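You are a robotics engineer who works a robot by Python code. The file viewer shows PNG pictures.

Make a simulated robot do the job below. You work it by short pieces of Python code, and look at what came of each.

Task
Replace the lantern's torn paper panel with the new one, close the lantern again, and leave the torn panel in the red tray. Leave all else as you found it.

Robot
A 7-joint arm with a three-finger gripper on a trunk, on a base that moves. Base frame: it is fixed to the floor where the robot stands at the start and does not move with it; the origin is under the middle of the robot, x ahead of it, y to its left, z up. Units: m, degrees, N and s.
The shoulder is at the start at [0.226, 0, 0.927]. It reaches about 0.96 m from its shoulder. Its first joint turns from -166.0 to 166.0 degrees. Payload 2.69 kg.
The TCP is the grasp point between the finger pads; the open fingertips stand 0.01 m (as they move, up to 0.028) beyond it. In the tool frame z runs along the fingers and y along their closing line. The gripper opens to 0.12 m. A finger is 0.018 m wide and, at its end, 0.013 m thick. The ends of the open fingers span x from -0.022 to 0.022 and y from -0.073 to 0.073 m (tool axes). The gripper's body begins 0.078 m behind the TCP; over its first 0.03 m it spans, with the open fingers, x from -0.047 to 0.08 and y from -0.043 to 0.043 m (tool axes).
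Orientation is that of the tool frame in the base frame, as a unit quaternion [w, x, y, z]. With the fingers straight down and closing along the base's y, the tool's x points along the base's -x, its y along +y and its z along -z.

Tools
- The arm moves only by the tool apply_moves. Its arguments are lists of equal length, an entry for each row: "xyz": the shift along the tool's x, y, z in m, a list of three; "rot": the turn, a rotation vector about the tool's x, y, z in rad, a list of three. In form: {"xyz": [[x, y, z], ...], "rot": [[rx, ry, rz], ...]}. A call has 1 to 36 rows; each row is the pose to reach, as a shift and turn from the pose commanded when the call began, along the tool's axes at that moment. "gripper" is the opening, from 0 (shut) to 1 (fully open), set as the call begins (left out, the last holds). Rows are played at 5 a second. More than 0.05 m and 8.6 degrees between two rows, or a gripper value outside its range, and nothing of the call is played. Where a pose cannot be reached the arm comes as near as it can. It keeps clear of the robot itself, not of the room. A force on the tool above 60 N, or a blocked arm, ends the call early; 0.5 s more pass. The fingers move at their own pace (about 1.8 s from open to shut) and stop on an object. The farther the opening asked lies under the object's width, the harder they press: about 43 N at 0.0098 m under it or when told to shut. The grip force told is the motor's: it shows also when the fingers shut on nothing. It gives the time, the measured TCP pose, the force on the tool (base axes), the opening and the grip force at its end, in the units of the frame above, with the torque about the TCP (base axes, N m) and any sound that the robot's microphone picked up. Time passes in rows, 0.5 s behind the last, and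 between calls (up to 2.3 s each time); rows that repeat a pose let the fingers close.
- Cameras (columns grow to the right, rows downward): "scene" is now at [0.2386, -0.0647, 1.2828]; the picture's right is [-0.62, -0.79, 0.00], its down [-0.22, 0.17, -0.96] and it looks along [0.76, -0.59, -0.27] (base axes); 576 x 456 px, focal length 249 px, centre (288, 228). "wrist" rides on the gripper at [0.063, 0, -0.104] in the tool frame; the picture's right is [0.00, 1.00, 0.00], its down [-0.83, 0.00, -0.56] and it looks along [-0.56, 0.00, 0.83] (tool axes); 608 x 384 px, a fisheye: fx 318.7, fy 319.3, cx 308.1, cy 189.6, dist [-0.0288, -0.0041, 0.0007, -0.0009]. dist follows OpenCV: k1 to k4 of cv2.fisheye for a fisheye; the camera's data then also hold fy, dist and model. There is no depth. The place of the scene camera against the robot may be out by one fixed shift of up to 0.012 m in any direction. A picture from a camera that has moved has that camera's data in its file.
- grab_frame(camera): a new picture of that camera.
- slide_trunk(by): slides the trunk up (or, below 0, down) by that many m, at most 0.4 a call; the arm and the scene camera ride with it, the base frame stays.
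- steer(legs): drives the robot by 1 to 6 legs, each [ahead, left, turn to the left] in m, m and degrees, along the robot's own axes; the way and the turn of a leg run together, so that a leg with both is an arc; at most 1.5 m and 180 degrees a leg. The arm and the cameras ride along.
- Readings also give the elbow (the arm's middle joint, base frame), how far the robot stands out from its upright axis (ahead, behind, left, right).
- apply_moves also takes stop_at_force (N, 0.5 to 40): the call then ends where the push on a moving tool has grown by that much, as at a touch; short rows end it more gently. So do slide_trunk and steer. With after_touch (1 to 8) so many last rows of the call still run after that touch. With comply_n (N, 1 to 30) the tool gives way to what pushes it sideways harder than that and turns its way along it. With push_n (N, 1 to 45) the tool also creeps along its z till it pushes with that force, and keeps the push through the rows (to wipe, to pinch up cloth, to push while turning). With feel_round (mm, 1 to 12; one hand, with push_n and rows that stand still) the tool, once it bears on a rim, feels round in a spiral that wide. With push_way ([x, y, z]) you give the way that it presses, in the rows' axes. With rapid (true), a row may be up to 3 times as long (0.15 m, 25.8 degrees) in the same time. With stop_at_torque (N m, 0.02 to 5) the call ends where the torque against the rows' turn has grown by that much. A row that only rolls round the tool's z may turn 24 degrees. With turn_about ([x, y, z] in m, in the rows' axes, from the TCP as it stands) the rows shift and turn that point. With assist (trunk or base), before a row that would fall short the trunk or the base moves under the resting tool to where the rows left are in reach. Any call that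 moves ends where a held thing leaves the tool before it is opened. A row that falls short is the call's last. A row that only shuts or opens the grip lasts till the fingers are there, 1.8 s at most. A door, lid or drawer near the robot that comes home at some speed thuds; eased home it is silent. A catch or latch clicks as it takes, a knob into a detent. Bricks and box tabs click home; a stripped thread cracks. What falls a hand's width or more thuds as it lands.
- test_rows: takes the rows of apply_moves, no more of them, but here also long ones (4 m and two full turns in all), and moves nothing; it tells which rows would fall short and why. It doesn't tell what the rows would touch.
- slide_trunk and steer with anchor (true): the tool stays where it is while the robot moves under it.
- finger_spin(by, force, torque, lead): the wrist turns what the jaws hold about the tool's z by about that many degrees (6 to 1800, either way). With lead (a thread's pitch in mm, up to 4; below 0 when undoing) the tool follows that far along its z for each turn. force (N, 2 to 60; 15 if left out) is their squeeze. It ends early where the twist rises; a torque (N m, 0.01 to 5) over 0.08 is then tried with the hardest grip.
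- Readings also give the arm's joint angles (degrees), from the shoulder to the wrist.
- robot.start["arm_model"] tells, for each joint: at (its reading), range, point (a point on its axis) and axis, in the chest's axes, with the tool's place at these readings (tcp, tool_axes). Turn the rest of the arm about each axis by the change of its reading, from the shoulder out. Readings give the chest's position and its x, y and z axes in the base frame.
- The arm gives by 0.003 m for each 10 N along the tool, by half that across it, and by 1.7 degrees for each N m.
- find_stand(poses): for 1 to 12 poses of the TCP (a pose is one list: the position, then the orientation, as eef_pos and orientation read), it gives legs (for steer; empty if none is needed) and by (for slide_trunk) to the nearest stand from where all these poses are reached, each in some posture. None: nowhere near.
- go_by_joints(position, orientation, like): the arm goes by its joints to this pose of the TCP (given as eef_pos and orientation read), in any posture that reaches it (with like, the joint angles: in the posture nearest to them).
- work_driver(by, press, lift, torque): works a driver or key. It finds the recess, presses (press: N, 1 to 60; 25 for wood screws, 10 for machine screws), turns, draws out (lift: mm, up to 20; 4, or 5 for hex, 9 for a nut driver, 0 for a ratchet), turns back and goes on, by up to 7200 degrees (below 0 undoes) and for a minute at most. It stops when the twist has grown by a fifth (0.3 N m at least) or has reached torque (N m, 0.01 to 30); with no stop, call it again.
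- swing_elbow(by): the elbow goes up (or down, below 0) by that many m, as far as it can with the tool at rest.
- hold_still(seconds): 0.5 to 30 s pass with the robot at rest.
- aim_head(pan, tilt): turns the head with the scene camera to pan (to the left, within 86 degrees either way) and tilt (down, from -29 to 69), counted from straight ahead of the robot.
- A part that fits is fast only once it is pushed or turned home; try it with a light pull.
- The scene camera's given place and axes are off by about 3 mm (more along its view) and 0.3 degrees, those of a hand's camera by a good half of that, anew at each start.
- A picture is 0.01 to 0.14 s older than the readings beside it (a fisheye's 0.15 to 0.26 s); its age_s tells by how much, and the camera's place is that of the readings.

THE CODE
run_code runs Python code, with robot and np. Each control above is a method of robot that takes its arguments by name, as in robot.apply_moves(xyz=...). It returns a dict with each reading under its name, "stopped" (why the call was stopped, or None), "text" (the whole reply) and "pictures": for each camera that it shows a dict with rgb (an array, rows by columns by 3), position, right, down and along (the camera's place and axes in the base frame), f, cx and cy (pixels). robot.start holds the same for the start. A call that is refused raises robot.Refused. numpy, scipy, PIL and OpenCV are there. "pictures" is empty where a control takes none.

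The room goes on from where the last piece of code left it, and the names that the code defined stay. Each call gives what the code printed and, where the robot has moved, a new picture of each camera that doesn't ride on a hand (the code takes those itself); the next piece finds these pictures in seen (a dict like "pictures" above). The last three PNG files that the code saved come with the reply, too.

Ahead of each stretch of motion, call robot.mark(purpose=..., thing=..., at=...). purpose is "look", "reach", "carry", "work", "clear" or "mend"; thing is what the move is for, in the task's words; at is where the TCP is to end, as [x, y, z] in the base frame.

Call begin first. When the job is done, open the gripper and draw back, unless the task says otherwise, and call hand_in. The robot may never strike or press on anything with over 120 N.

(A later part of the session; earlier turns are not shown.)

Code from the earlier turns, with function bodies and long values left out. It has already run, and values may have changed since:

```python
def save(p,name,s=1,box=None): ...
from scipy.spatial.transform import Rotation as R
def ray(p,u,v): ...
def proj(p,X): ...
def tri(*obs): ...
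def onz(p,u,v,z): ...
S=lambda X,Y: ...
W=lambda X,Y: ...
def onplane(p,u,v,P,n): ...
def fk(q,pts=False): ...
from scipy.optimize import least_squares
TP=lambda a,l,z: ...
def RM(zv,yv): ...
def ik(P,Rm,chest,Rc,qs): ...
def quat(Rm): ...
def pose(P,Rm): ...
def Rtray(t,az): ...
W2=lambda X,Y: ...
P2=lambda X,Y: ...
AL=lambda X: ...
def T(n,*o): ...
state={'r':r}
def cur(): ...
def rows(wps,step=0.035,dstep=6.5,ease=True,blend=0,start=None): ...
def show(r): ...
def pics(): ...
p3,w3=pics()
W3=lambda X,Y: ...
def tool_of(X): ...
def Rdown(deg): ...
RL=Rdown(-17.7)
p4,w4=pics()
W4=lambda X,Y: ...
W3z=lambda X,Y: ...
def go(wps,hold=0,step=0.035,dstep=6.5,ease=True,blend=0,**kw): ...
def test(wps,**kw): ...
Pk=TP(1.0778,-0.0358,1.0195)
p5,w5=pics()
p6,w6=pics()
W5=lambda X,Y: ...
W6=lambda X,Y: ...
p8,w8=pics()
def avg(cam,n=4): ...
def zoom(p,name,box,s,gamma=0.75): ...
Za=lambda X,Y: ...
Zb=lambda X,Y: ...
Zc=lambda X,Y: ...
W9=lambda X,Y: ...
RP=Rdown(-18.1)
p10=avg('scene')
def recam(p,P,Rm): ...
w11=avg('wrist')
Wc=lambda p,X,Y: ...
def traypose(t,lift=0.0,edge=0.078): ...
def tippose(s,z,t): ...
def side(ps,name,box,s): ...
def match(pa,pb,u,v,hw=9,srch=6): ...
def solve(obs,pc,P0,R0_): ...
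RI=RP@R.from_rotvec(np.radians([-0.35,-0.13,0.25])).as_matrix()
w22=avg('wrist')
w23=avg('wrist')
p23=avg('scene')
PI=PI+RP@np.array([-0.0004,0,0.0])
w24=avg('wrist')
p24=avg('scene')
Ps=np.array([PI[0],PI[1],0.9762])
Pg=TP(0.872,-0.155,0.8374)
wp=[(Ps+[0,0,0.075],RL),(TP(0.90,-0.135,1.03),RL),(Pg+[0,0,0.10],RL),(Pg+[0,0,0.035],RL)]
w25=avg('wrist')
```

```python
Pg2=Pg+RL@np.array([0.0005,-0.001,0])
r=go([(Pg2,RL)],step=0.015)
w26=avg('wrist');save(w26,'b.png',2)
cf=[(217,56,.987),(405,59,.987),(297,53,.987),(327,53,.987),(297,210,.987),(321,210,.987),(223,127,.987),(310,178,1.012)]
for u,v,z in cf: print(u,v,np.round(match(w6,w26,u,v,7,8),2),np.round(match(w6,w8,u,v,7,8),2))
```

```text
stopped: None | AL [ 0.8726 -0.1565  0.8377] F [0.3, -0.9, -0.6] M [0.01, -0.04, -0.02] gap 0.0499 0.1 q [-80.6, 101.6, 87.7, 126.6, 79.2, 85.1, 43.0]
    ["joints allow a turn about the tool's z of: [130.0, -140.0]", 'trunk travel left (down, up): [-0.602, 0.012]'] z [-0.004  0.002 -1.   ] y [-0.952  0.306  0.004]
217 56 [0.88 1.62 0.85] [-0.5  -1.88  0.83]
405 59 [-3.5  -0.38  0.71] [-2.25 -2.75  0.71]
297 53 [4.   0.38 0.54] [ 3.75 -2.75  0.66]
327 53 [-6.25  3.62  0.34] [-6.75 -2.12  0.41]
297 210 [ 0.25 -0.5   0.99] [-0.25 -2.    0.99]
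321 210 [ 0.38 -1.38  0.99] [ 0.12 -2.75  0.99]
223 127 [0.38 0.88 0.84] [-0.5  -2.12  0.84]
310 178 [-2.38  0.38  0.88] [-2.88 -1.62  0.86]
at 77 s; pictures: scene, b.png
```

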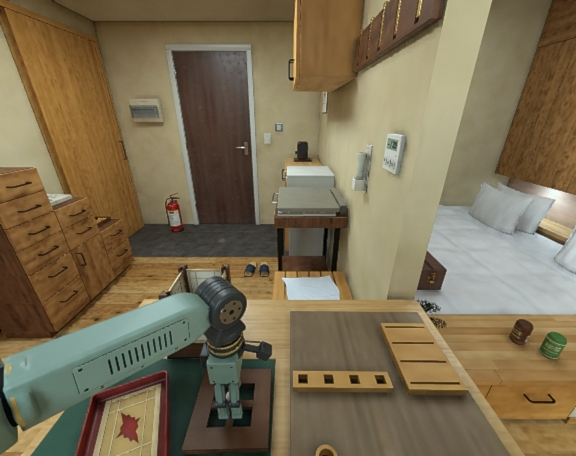

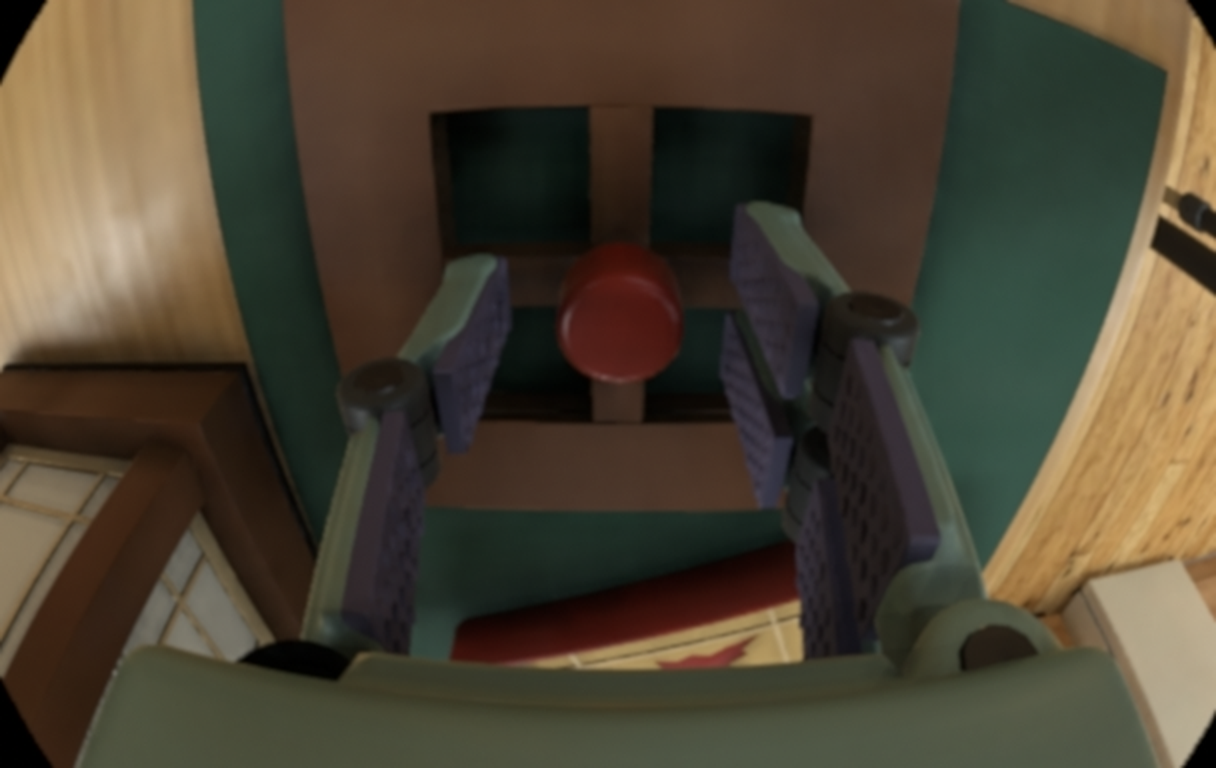

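```python
r=go([(Pg2,RL)],hold=5,gripper=0.0)
robot.mark(purpose="carry",thing="lantern cap",at=Pk.tolist())
if 0.022<r['finger_gap']<0.032:
    wp=[(TP(0.88,-0.15,1.064),RL),(Pk+[0,0,0.045],RL)]
    r=go(wp,blend=1.2,hold=1)
    w27=avg('wrist');p27=avg('scene');save(w27,'b.png',2)
    side([p6,p27],'c.png',(140,235,250,365),5)
    for u,v,z in cf: print(u,v,np.round(match(w6,w27,u,v,7,8),2))
```

```text
stopped: None | AL [ 0.8724 -0.1566  0.8378] F [0.1, 0.3, 0.0] M [0.04, 0.08, -0.03] gap 0.0277 43.3 q [-80.7, 101.6, 87.7, 126.7, 79.2, 85.0, 42.6]
    ['mean force: [-0.08, 0.25, 0.44]', "joints allow a turn about the tool's z of: [130.0, -140.0]", 'trunk travel left (down, up): [-0.602, 0.012]'] z [-0.004 -0.001 -1.   ] y [-0.954  0.301  0.004]
stopped: None | AL [ 1.0795 -0.0369  1.0625] F [0.5, -1.6, -2.0] M [0.03, -0.01, 0.0] gap 0.0277 42.3 q [-50.7, 113.4, 82.9, 53.2, 74.6, 109.5, 81.8]
    ["joints allow a turn about the tool's z of: [90.0, -250.0]", 'trunk travel left (down, up): [-0.602, 0.012]'] z [-0.006  0.001 -1.   ] y [-0.954  0.301  0.006]
217 56 [-0.25  1.    0.99]
405 59 [-3.38  1.    0.93]
297 53 [-3.38  1.12  0.97]
327 53 [-3.12  5.88  0.6 ]
297 210 [-0.75 -0.38  0.99]
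321 210 [-1.   -1.12  0.99]
223 127 [0.   0.75 1.  ]
310 178 [-1.    0.25  0.96]
at 83 s; pictures: scene, b.png, c.png
```

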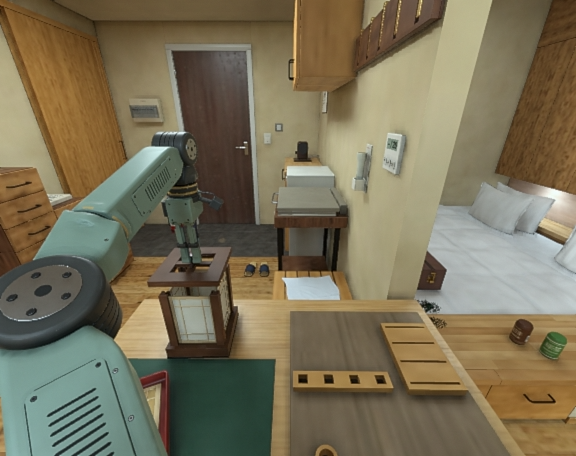

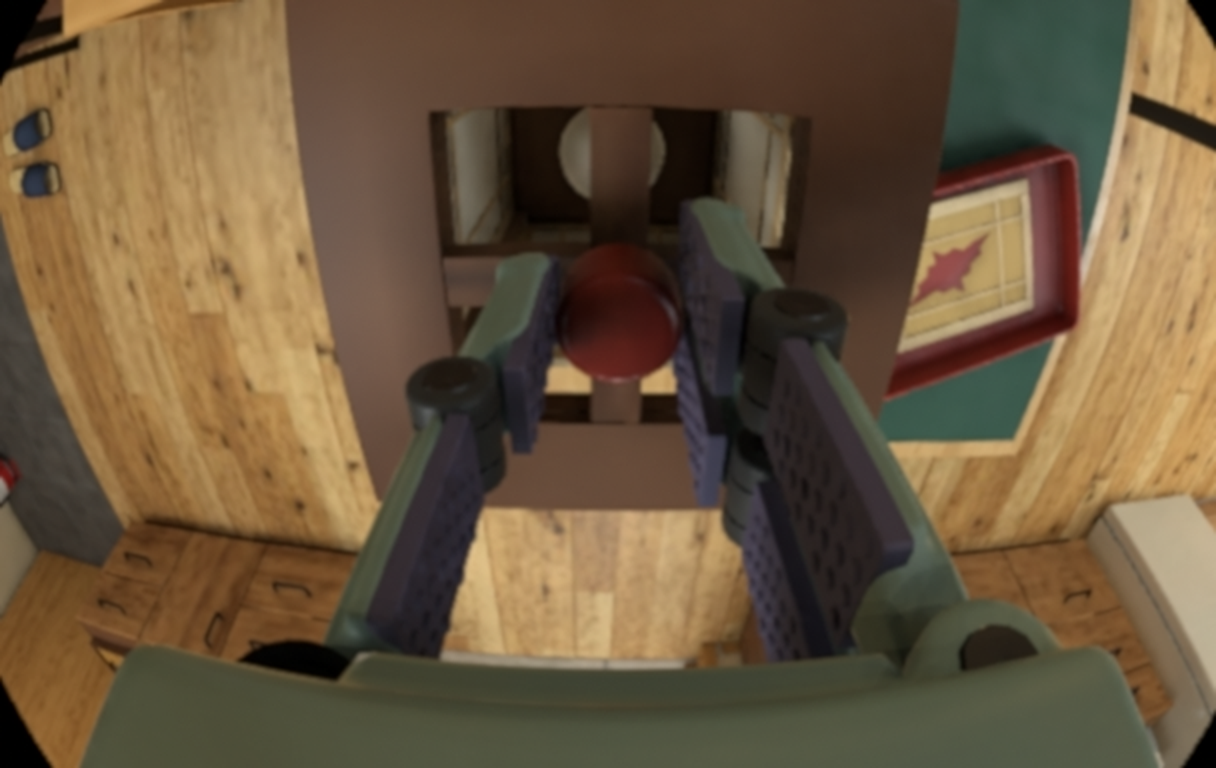

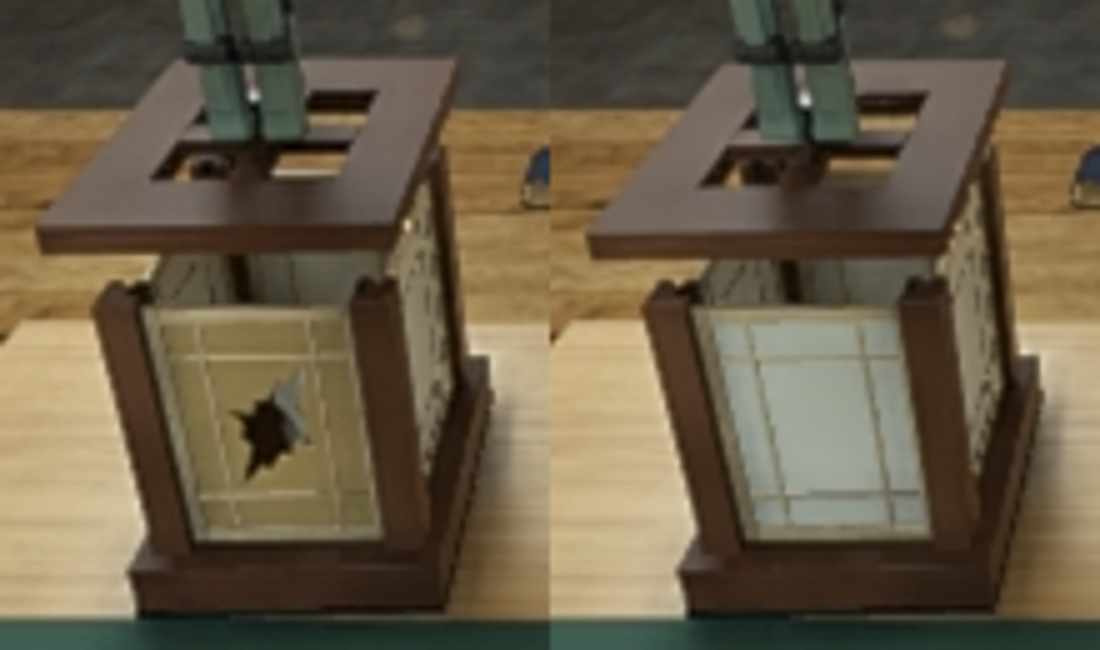

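```python
P6=Pk+[0,0,0.045];w6c=recam(w6,P6,RL)
wf=[(22,63,0,10),(24,88,0,10),(512,219,0.783,9),(538,75,0.81,6),(541,160,0.81,5),(165,174,0,10),(75,262,0.,10),(548,270,0,10),(110,130,0,12),(571,50,0.5,6),(275,256+30,0,14),(262,106,0.8134,6),(289,78,0.89,5)]
obs=[]
for u,v,z,hw in wf:
    du,dv,m=match(w6,w27,u,v,hw,srch=9);print(u,v,round(du,2),round(dv,2),round(m,3))
    if m>0.9 and z!=0.5: obs.append((onz(w6c,u,v,z),u,v,du,dv))
xw,res=solve(obs,w6c,P6,RL);print('tool shift mm',(xw[:3]*1000).round(2),'rot deg',np.degrees(xw[3:]).round(2),res)
from scipy.ndimage import map_coordinates,gaussian_filter
def edge(p,u,v,d,rg=5,wd=4):
    g=gaussian_filter(p['rgb'].astype(float)**0.6,(0.6,0.6,0));t=np.arange(-rg,rg+.01,0.1);o=np.arange(-wd,wd+1)
    d=np.array(d,float);n=np.array([-d[1],d[0]])
    U=u+t[:,None]*d[0]+o[None]*n[0];V=v+t[:,None]*d[1]+o[None]*n[1]
    pr=np.stack([map_coordinates(g[...,c],[V,U],order=3).mean(1) for c in range(3)],1)
    gr=np.linalg.norm(np.gradient(pr,axis=0),axis=1);i=gr.argmax();w=np.clip(gr-0.6*gr[i],0,None)*(abs(t-t[i])<2)
    return np.array([u,v])+d*(w@t/w.sum())
E=[(145,15,(1,0)),(150,80,(1,0)),(161,150,(1,0)),(179,220,(1,0)),(479,15,(1,0)),(472,70,(1,0)),(446,195,(1,0)),(255,254,(0,1)),(300,255,(0,1)),(350,255,(0,1)),(240,53,(0,1)),(380,55,(0,1)),(216,75,(1,0)),(219,110,(1,0)),(404,75,(1,0)),(283,211,(0,1)),(332,211,(0,1))]
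def capdiff(pa,pb):
    ob=[]
    for u,v,d in E:
        a=edge(pa,u,v,d);b=edge(pb,u,v,d,rg=6);ob.append((a,b,np.array(d)))
    print([round(float((b-a)@d),2) for a,b,d in ob])
    cam=recam(w6,np.zeros(3),np.eye(3));C=np.array([0,0,0.0325])
    def onc(a):
        o,dd=ray(cam,*a);return o+dd*(0.0325-o[2])/dd[2]
    def f(x):
        out=[]
        for a,b,d in ob:
            X=onc(b);Rr=R.from_rotvec(x[3:]).as_matrix()
            o,dd=ray(cam,*b);o2=Rr.T@(o-C-x[:3]);d2=Rr.T@dd;Y=o2-d2*o2[2]/d2[2]
            A=onc(a)-C;k=1 if d[0] else 0
            out.append((Y[k]-A[k])*1000)
        return np.array(out)
    s=least_squares(f,np.zeros(6),loss='soft_l1',f_scale=0.2,x_scale=0.001);return s.x,s.fun.round(2)
xc,res=capdiff(w6,w27);print('cap in hand mm',(xc[:3]*1000).round(2),'rot',np.degrees(xc[3:]).round(2),res)
xc5,res=capdiff(w6,w5);print('w5 cap in hand mm',(xc5[:3]*1000).round(2),'rot',np.degrees(xc5[3:]).round(2),res)
```

```text
22 63 -3.62 1.62 0.997
24 88 -3.75 1.75 0.994
512 219 -4.62 0.88 0.997
538 75 -5.25 1.5 0.994
541 160 -5.0 1.12 0.999
165 174 -3.0 2.25 0.9
75 262 -3.38 2.12 0.993
548 270 -3.75 0.38 0.99
110 130 -4.0 1.88 0.997
571 50 -4.75 0.75 0.999
275 286 -3.88 1.5 0.989
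262 106 -5.12 3.0 0.895
289 78 -5.25 4.5 0.978
tool shift mm [ 2.87  2.55 -0.65] rot deg [-0.71  0.21 -0.24] [0.02 0.17 0.11 0.12 0.13 0.15 0.02 0.3  0.06 0.17 0.99 0.3  0.04 0.03
 0.13 0.32 0.08 0.13 0.19 0.01 0.03 0.84]
[-0.01, -0.19, -0.38, -0.24, -3.77, -3.63, -3.65, -0.29, -1.15, -2.12, 1.04, 1.13, -0.07, -0.08, 5.27, -0.17, -1.15]
cap in hand mm [-0.82 -0.02  1.7 ] rot [1.58 0.15 0.13] [ 0.12  0.06 -0.02  0.1  -0.11  0.02 -0.04 -0.01  0.02  0.08  0.15 -0.03
 -0.25 -0.22  3.31 -0.2  -0.04]
[-0.09, -0.0, -0.12, 0.13, 0.02, -0.12, -0.35, 0.04, -0.02, -0.07, -1.22, -0.78, -0.18, 0.04, -0.85, 0.02, -0.03]
w5 cap in hand mm [ 0.25 -0.07 -0.04] rot [-0.04 -0.13 -0.03] [-0.03  0.03 -0.01  0.19  0.15  0.02 -0.28 -0.07 -0.    0.05  0.31  0.08
 -0.02  0.09 -0.31 -0.16 -0.12]
at 83 s; pictures: none, as the robot has not moved
```

```python
C=np.array([0,0,0.0325])
dR=R.from_rotvec(np.radians([-0.87,-0.36,0.11])).as_matrix()
RC=RL@dR
PCk=Pk+RL@(C+np.array([-0.0022,-0.0027,0])-dR@C)
r=go([(PCk+[0,0,0.022],RC)],step=0.008)
w28=avg('wrist');p28=avg('scene');save(w28,'b.png',2);side([p6,p28],'c.png',(140,235,250,365),5)
def reg(pref,Pref,Rref,pnew,guess,feats):
    pc=recam(pref,Pref,Rref);pg=recam(pref,*guess);obs=[]
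    for u,v,z,hw in feats:
        X=onz(pc,u,v,z);d=proj(pg,X)-[u,v];di=np.round(d).astype(int)
        sh=dict(pnew);sh['rgb']=np.roll(pnew['rgb'],(-di[1],-di[0]),(0,1))
        du,dv,m=match(pref,sh,u,v,hw,srch=7);print('  ',u,v,round(du+di[0],2),round(dv+di[1],2),round(m,3))
        if m>0.9: obs.append((X,u,v,du+di[0],dv+di[1]))
    return solve(obs,pc,Pref,Rref)
wf2=[f for f in wf if f[2]!=0.5 and f[0]>22]+[(500,85,0.81,5),(470,187,0.81,5)]
xw,res=reg(w6,P6,RL,w28,(Pk+[0,0,0.022],RL@R.from_rotvec(np.radians([-1.5,-0.15,-0.1])).as_matrix()),wf2)
xc,res2=capdiff(w6,w28)
def net(xw,xc):
    Rw=R.from_rotvec(xw[3:]).as_matrix();return ((xw[:3]+Rw@(C+xc[:3])-C)*1000).round(2),np.degrees(xw[3:]+xc[3:]).round(2)
print('tool',(xw[:3]*1000).round(2),np.degrees(xw[3:]).round(2),res);print('cap net',net(xw,xc))
```

```text
stopped: None | AL [ 1.0806 -0.0346  1.0401] F [-0.5, 0.6, -3.1] M [0.01, 0.01, -0.01] gap 0.0277 42.7 q [-51.5, 111.6, 83.6, 55.2, 75.2, 107.9, 81.2]
    ["joints allow a turn about the tool's z of: [90.0, -260.0]", 'trunk travel left (down, up): [-0.602, 0.012]'] z [-0.014  0.002 -1.   ] y [-0.954  0.301  0.014]
   24 88 -7.25 1.75 0.992
   512 219 2.62 5.25 0.936
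   538 75 6.5 3.12 0.991
   541 160 4.62 5.0 0.994
   165 174 -5.5 2.62 0.856
   75 262 -5.25 3.25 0.994
   548 270 -2.5 0.12 0.986
   110 130 -6.88 2.12 0.996
   275 286 -4.0 2.5 0.989
   262 106 -9.5 0.0 0.866
   289 78 -2.62 3.38 0.99
   500 85 8.5 10.0 0.972
   470 187 -3.12 9.0 0.997
[-0.07, -0.15, -0.39, -0.27, -3.74, -3.72, -4.09, -0.28, -1.15, -2.19, -0.8, 1.05, -0.07, 0.03, 5.13, -0.33, -1.15]
tool [-1.94 -1.56 22.91] [-0.88 -0.08 -0.28] [0.04 0.03 0.1  0.29 0.16 0.05 0.02 0.09 0.09 0.15 0.   0.08 0.07 0.04
 0.01 0.14 0.03 0.64 2.18 6.56 6.72 2.38]
cap net (array([-2.76, -1.03, 24.63]), array([ 0.83,  0.05, -0.06]))
at 84 s; pictures: scene, b.png, c.png
```

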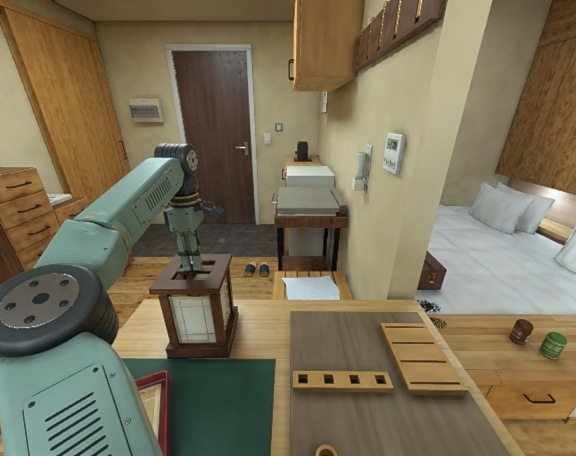

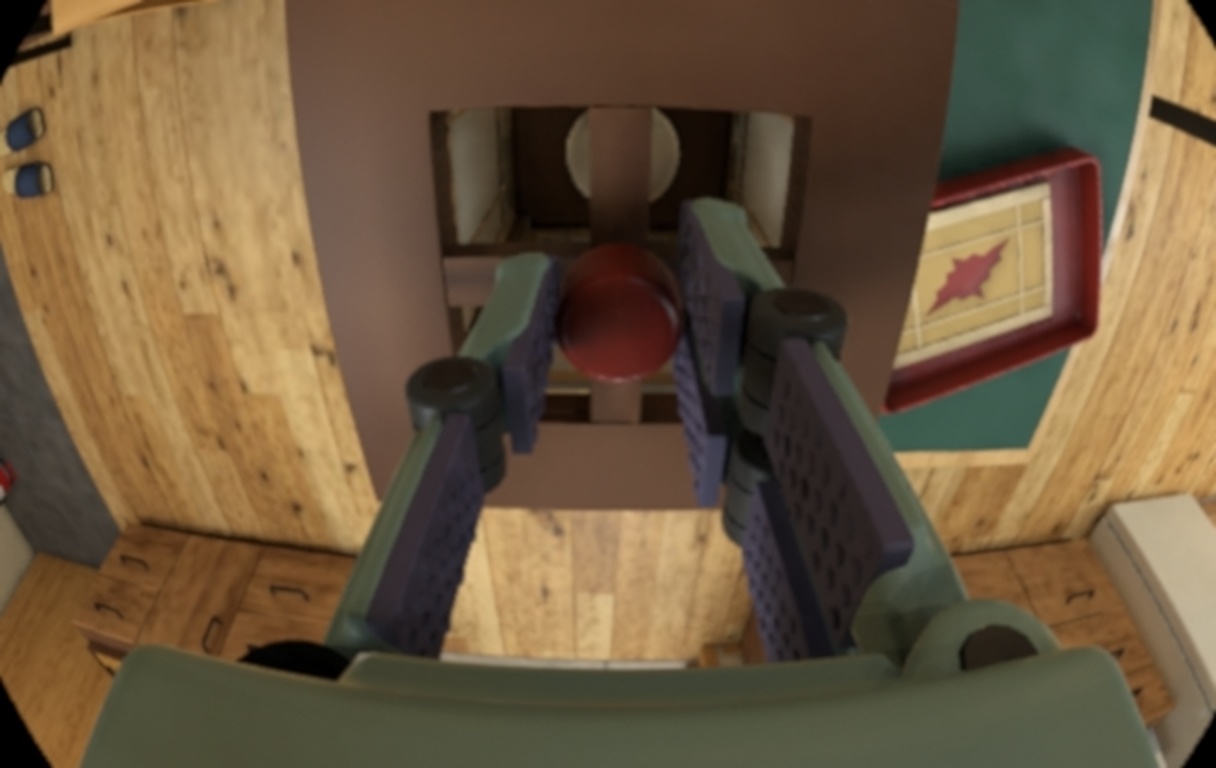

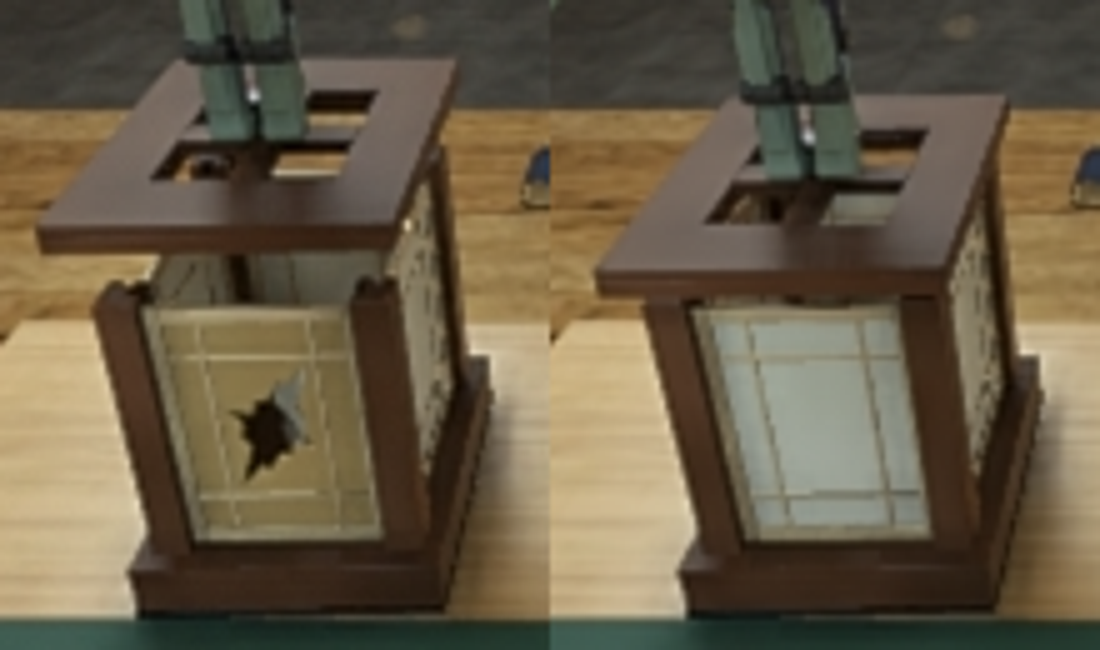

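```python
def bulb(p,c0,r0,angs):
    pts=[]
    for a in np.radians(angs):
        d=np.array([np.cos(a),np.sin(a)]);pts.append(edge(p,*(np.array(c0)+r0*d),d,rg=3.5,wd=1))
    D=np.array([ray(recam(p,np.zeros(3),np.eye(3)),*q)[1] for q in pts])
    n=np.linalg.lstsq(D,np.ones(len(D)),rcond=None)[0];c=n/np.linalg.norm(n);al=np.arccos(1/np.linalg.norm(n))
    return c,al,np.abs(np.arccos(D@c)-al).max()*319
angs=list(range(-35,50,6))+list(range(130,216,6))
B={}
for nm,p,c0,r0 in [('w4',w4,(312.5,82.5),31.3),('w5',w5,(311.3,85),30.7),('w6',w6,(311.3,73.5),26.3),('w27',w27,(305.7,76),26.5),('w28',w28,(311.3,76),28.3)]:
    B[nm]=bulb(p,c0,r0,angs);print(nm,B[nm][0].round(4),np.degrees(B[nm][1]).round(3),round(B[nm][2],2))
def dense(pref,Pref,Rref,pnew,guess,bref,bnew,rb=0.0235):
    pc=recam(pref,Pref,Rref);pg=recam(pref,*guess);obs=[]
    fl=[(u,v,0.,10) for u,v in [(22,66),(23,91),(60,70),(90,60),(120,70),(100,110),(115,135),(70,130),(50,170),(90,170),(130,170),(150,200),(110,215),(165,175),(170,232),(140,245),(275,282),(290,300),(330,285),(350,275),(545,255),(560,230),(575,200),(585,130),(590,160),(490,258)]]
    fl+=[(521,235,0.783,7),(558,87,0.81,6),(557,174,0.81,5),(450,215,0.81,4)]
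    for u,v,z,hw in fl:
        X=onz(pc,u,v,z);d=proj(pg,X)-[u,v];di=np.round(d).astype(int)
        sh=dict(pnew);sh['rgb']=np.roll(pnew['rgb'],(-di[1],-di[0]),(0,1))
        try: du,dv,m=match(pref,sh,u,v,hw,srch=6)
        except Exception: continue
        if m>0.93: obs.append((X,u,v,du+di[0],dv+di[1]))
    cam0=np.array([0.063,-0.0004,-0.104]);Xb=cam0+bref[0]*rb/np.sin(bref[1])
    def f(x):
        Rr=R.from_rotvec(x[3:]).as_matrix();q=recam(pc,Pref+Rref@x[:3],Rref@Rr)
        a=np.concatenate([proj(q,X)-proj(pc,X)-[du,dv] for X,u,v,du,dv in obs])
        db=Rr.T@(Xb-x[:3])-cam0;db/=np.linalg.norm(db)
        return np.r_[a,3*319*(db-bnew[0])]
    s=least_squares(f,np.r_[Rref.T@(guess[0]-Pref),0,0,0],loss='soft_l1',f_scale=0.3,x_scale=0.001)
    print(len(obs),'feats, median res',np.median(np.abs(s.fun)).round(2),'bulb res',s.fun[-3:].round(2),'bulb',Xb.round(4));return s.x
for nm,p,dz,rx in [('w6',w6,0.045,0),('w27',w27,0.045,-0.7),('w28',w28,0.022,-0.9)]:
    xw=dense(w5,Pk,RL,p,(Pk+[0,0,dz],RL@R.from_rotvec([np.radians(rx),0,0]).as_matrix()),B['w5'],B[nm])
    xx=np.zeros(6) if nm=='w6' else xc
    print(nm,'tool',(xw[:3]*1000).round(2),np.degrees(xw[3:]).round(2),'cap net',net(xw,xx))
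```

```text
w4 [-0.254   0.0126  0.9671] 5.604 0.49
w5 [-0.259   0.0097  0.9658] 5.492 0.5
w6 [-0.2214  0.0097  0.9751] 4.722 0.75
w27 [-0.231  -0.0076  0.9729] 4.732 2.14
w28 [-0.2321  0.0086  0.9726] 5.094 0.44
27 feats, median res 0.06 bulb res [ 0.09 -0.02  0.02] bulb [-0.0006  0.002   0.1331]
w6 tool [  0.15  -0.44 -44.18] [-0.02  0.04  0.04] cap net (array([  0.17,  -0.43, -44.18]), array([-0.02,  0.04,  0.04]))
29 feats, median res 0.06 bulb res [ 0.12 -0.04  0.03] bulb [-0.0006  0.002   0.1331]
w27 tool [  2.43   2.34 -44.45] [-0.73  0.26 -0.21] cap net (array([  1.82,   2.77, -42.72]), array([0.99, 0.39, 0.  ]))
30 feats, median res 0.03 bulb res [0.01 0.01 0.  ] bulb [-0.0006  0.002   0.1331]
w28 tool [ -1.68  -2.41 -21.52] [-0.93 -0.06 -0.21] cap net (array([ -2.48,  -1.85, -19.8 ]), array([0.79, 0.07, 0.  ]))
at 84 s; pictures: none, as the robot has not moved
```

```python
PCk2=PCk+RL@np.array([0.0021,0.0016,0])
robot.mark(purpose="work",thing="lantern cap onto the posts",at=Pk.tolist())
r=go([(PCk2+[0,0,0.019],RC),(PCk2+[0,0,-0.004],RC)],step=0.0025,ease=False,stop_at_force=4)
w29=avg('wrist');p29=avg('scene');save(w29,'b.png',2);side([p5,p29],'c.png',(140,235,250,365),5)
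dz=cur()[0][2]-Pk[2]
B['w29']=bulb(w29,(311.3,85-dz*250),30.7-dz*100,angs);print(B['w29'])
xw=dense(w5,Pk,RL,w29,(Pk+[0,0,dz],RL@R.from_rotvec([np.radians(-0.9),0,0]).as_matrix()),B['w5'],B['w29'])
xc,_=capdiff(w5,w29)
print('tool',(xw[:3]*1000).round(2),np.degrees(xw[3:]).round(2),'cap net',net(xw,xc))
```

```text
stopped: stopped in row 10: the force on the tool changed by as much as was asked; the commanded pose now lies on the row's line, as far along as the tool got | AL [ 1.0778 -0.0352  1.021 ] F [-0.4, 0.4, -2.5] M [-0.03, -0.02, 0.0] gap 0.0277 42.5 q [-53.0, 110.2, 83.8, 58.6, 75.4, 106.3, 79.8]
    ["joints allow a turn about the tool's z of: [90.0, -250.0]", 'trunk travel left (down, up): [-0.602, 0.011]', "stopped in row 10: the force on the tool changed by as much as was asked; the commanded pose now lies on the row's line, as far along as the tool got"] z [-0.011  0.009 -1.   ] y [-0.952  0.304  0.014]
(array([-0.24956808,  0.00372553,  0.96835009]), np.float64(0.09528981101538708), np.float64(0.5001658046952553))
29 feats, median res 0.05 bulb res [ 0.05 -0.02  0.01] bulb [-0.0006  0.002   0.1331]
[-0.26, -0.18, -0.06, 0.04, -3.22, -3.2, -2.9, -1.23, -1.84, -2.29, 0.79, 2.04, 0.1, -0.03, 5.15, -1.31, -1.35]
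tool [-1.4  -0.95 -2.12] [-1.03 -0.22  0.01] cap net (array([-2.16, -0.58, -0.45]), array([-0.05,  0.17,  0.12]))
at 86 s; pictures: scene, b.png, c.png
```

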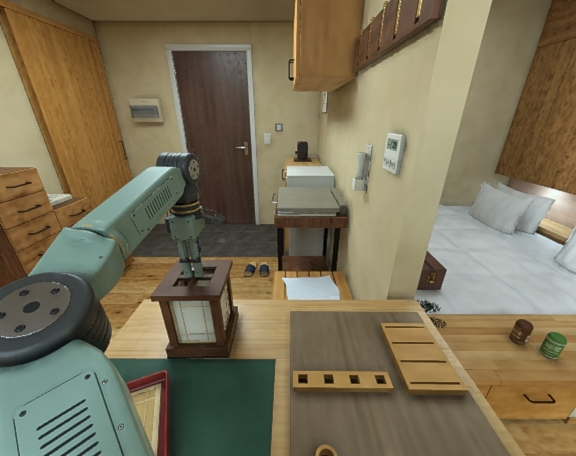

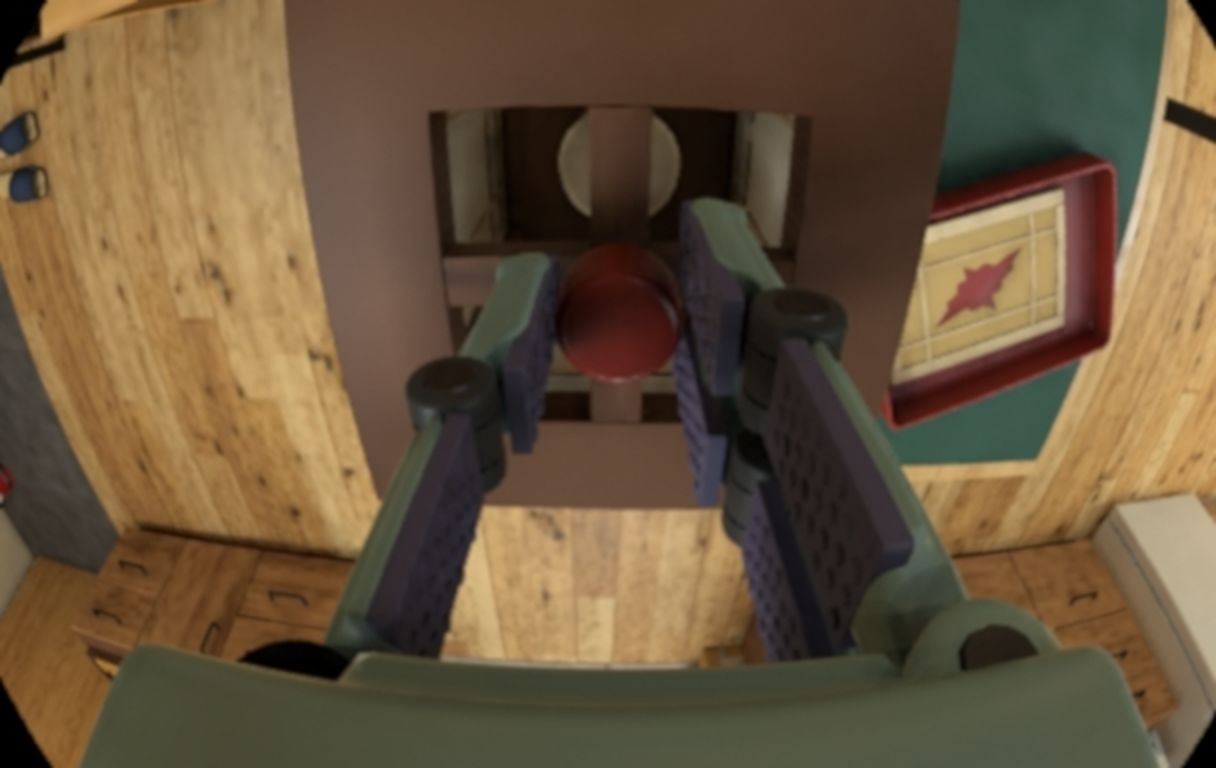

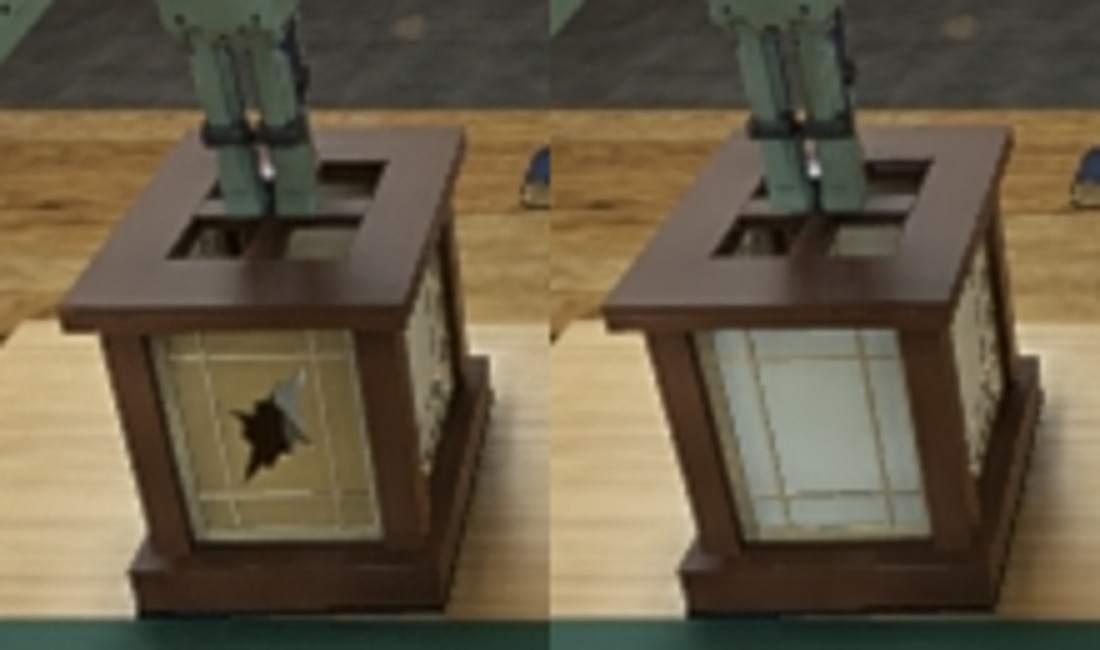

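```python
r=robot.apply_moves(xyz=[[0.0012,0.0003,0]]*5,rot=[[0,0,0]]*5,push_n=7);state['r']=r;state['cmd']=None;show(r)
w30=avg('wrist');p30=avg('scene');side([p5,p30],'c.png',(140,235,250,365),5)
dz=cur()[0][2]-Pk[2]
B['w30']=bulb(w30,(310,83),30.5,angs);print(B['w30'])
xw=dense(w5,Pk,RL,w30,(Pk+[0,0,dz],RL@R.from_rotvec([np.radians(-0.9),0,0]).as_matrix()),B['w5'],B['w30'])
xc,_=capdiff(w5,w30)
print('tool',(xw[:3]*1000).round(2),np.degrees(xw[3:]).round(2),'cap net',net(xw,xc))
```

```text
stopped: None | AL [ 1.0788 -0.0372  1.0213] F [0.5, 1.0, 5.2] M [0.01, 0.06, -0.03] gap 0.0277 42.9 q [-53.0, 110.2, 83.8, 59.0, 75.5, 106.2, 79.5]
    ['mean force: [0.35, -0.88, 5.44]', "joints allow a turn about the tool's z of: [90.0, -250.0]", 'trunk travel left (down, up): [-0.602, 0.011]'] z [-0.01  0.01 -1.  ] y [-0.952  0.304  0.012]
(array([-0.2560848 ,  0.00177204,  0.9666527 ]), np.float64(0.09540934581857603), np.float64(0.48910726297794577))
29 feats, median res 0.06 bulb res [-0.06 -0.04 -0.02] bulb [-0.0006  0.002   0.1331]
[-0.18, -0.14, -0.09, -0.06, -3.47, -3.31, -3.69, -1.13, -1.46, -2.28, 0.74, 2.0, 0.09, -0.03, 5.17, -1.21, -1.28]
tool [ 0.39 -0.39 -1.91] [-1.   -0.26 -0.  ] cap net (array([-0.57, -0.06, -0.11]), array([0.13, 0.09, 0.21]))
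at 88 s; pictures: scene, c.png
```

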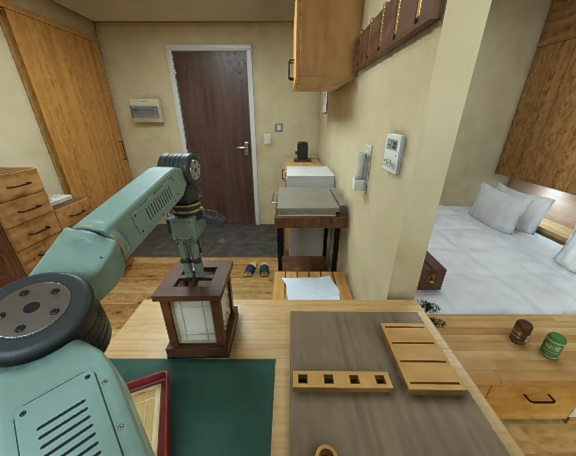

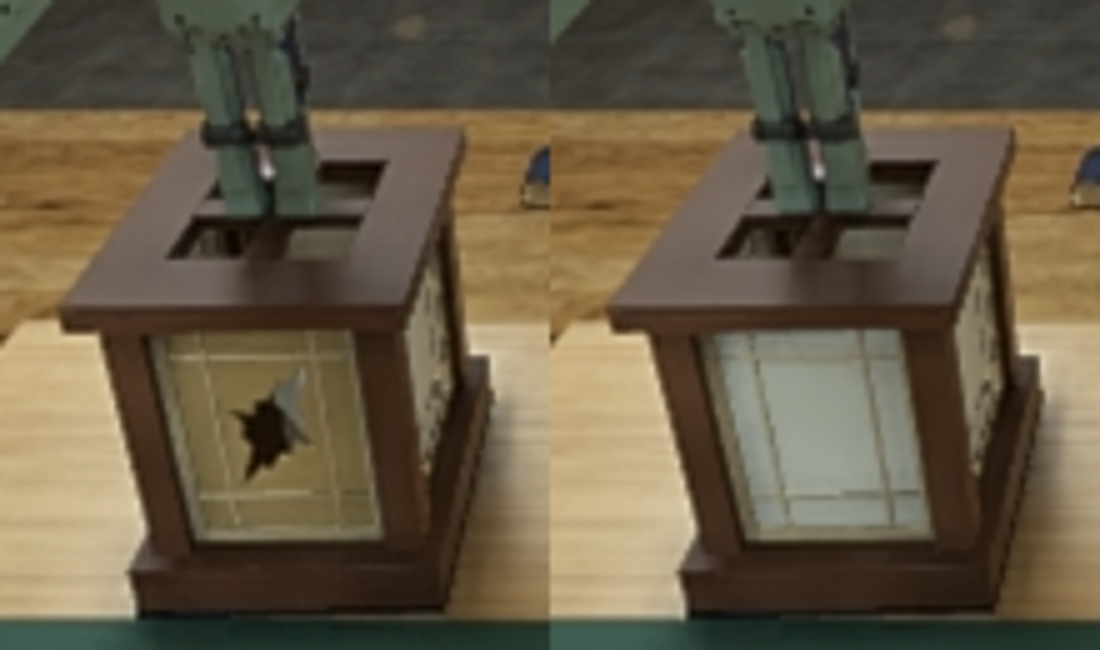

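```python
Pend=TP(0.93,-0.10,1.13)
robot.mark(purpose="clear",thing="lantern cap",at=Pend.tolist())
P,Rm=cur()
xyz,rot=rows([(P+[0,0,0.07],Rm),(Pend,RL)],blend=0.8,step=0.03,start=(P,Rm))
xyz=[[0,0,-0.001]]*3+xyz;rot=[[0,0,0]]*3+rot
r=robot.apply_moves(xyz=xyz,rot=rot,gripper=1.0);state['r']=r;show(r)
w31=avg('wrist');p31=avg('scene');save(w31,'b.png',2);side([p3,p31],'c.png',(140,245,250,365),5);save(p31,'a.png',3,(70,240,500,456))
```

```text
stopped: None | AL [ 0.9295 -0.1     1.128 ] F [0.0, -0.4, -0.9] M [0.04, 0.0, 0.02] gap 0.12 0.1 q [-72.8, 118.1, 65.1, 87.8, 60.3, 113.2, 61.1]
    ["joints allow a turn about the tool's z of: [110.0, 0.0]", 'trunk travel left (down, up): [-0.602, 0.011]'] z [-0.004  0.002 -1.   ] y [-0.953  0.302  0.004]
at 92 s; pictures: scene, b.png, c.png, a.png
```

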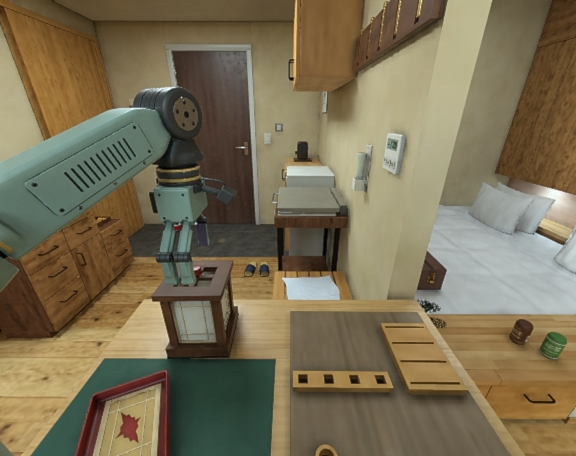

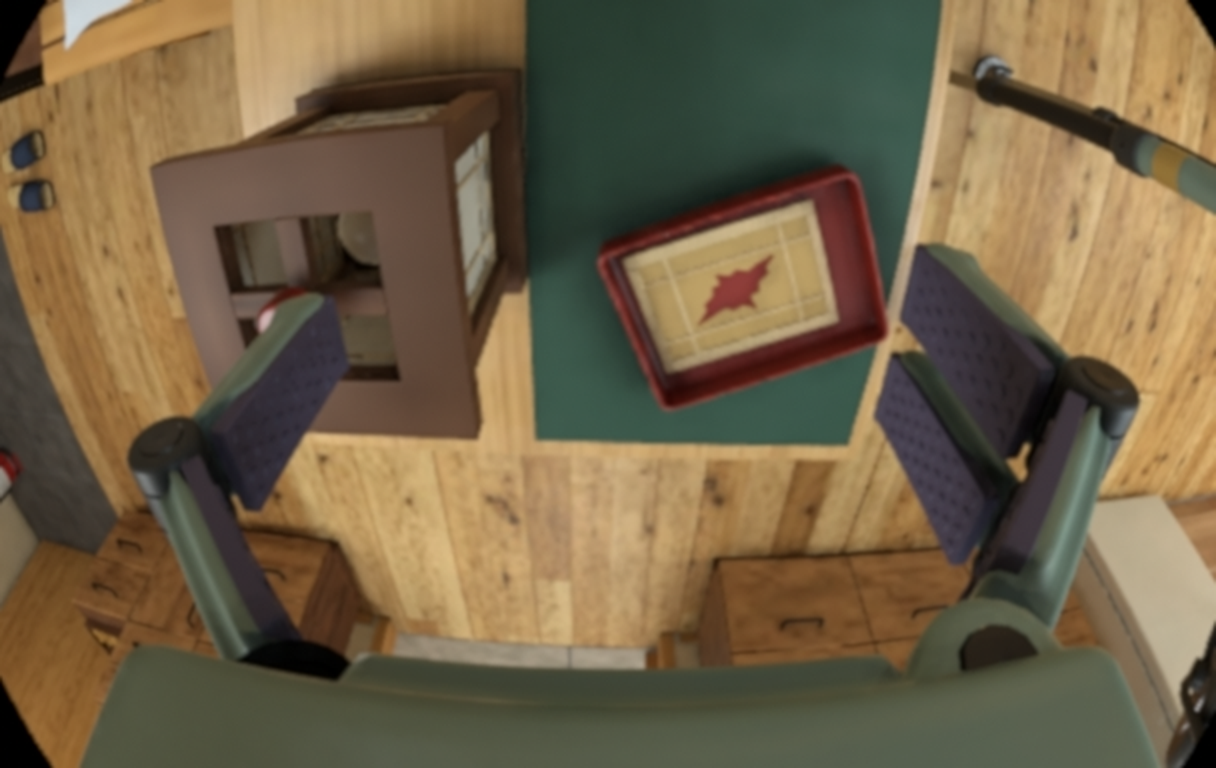

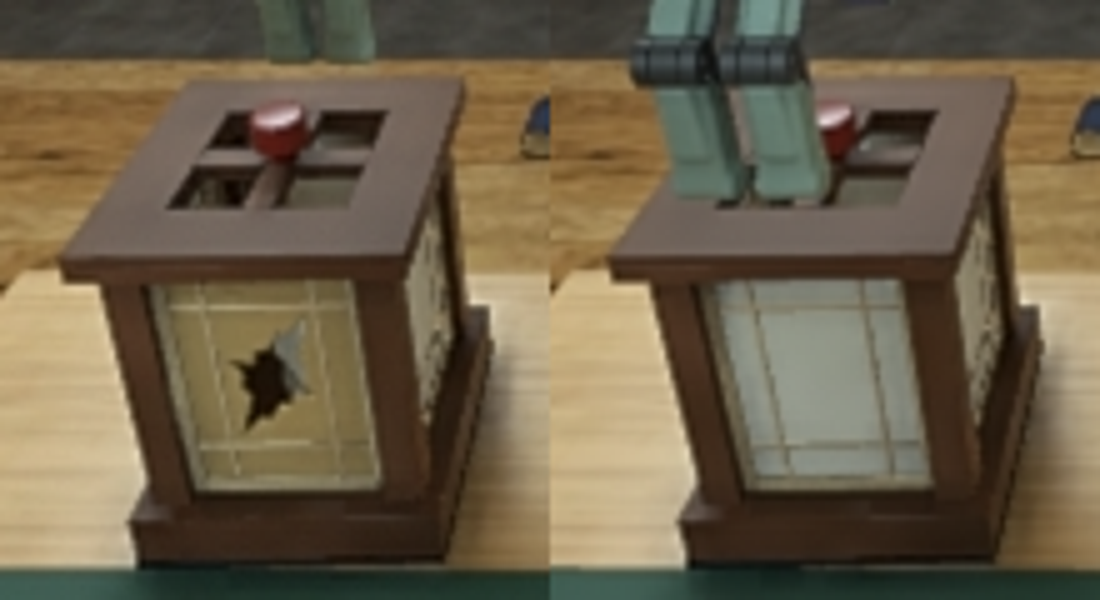

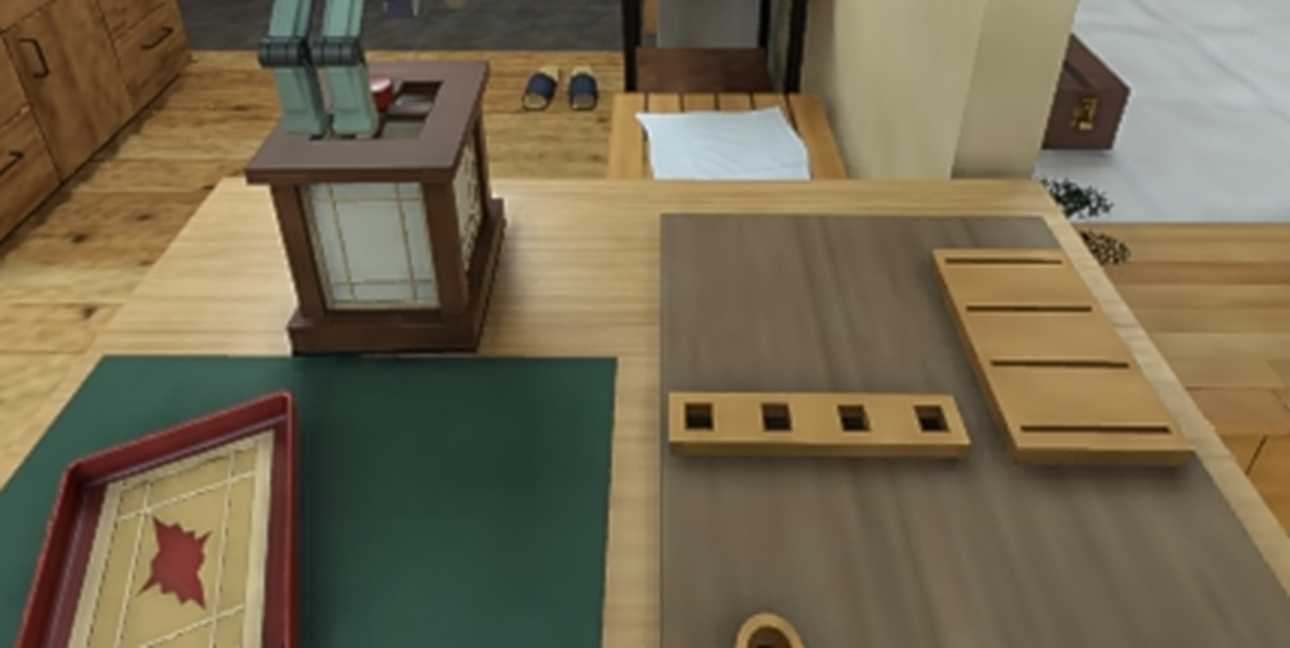

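Request:
hand_in()

```text
Handed in.
```

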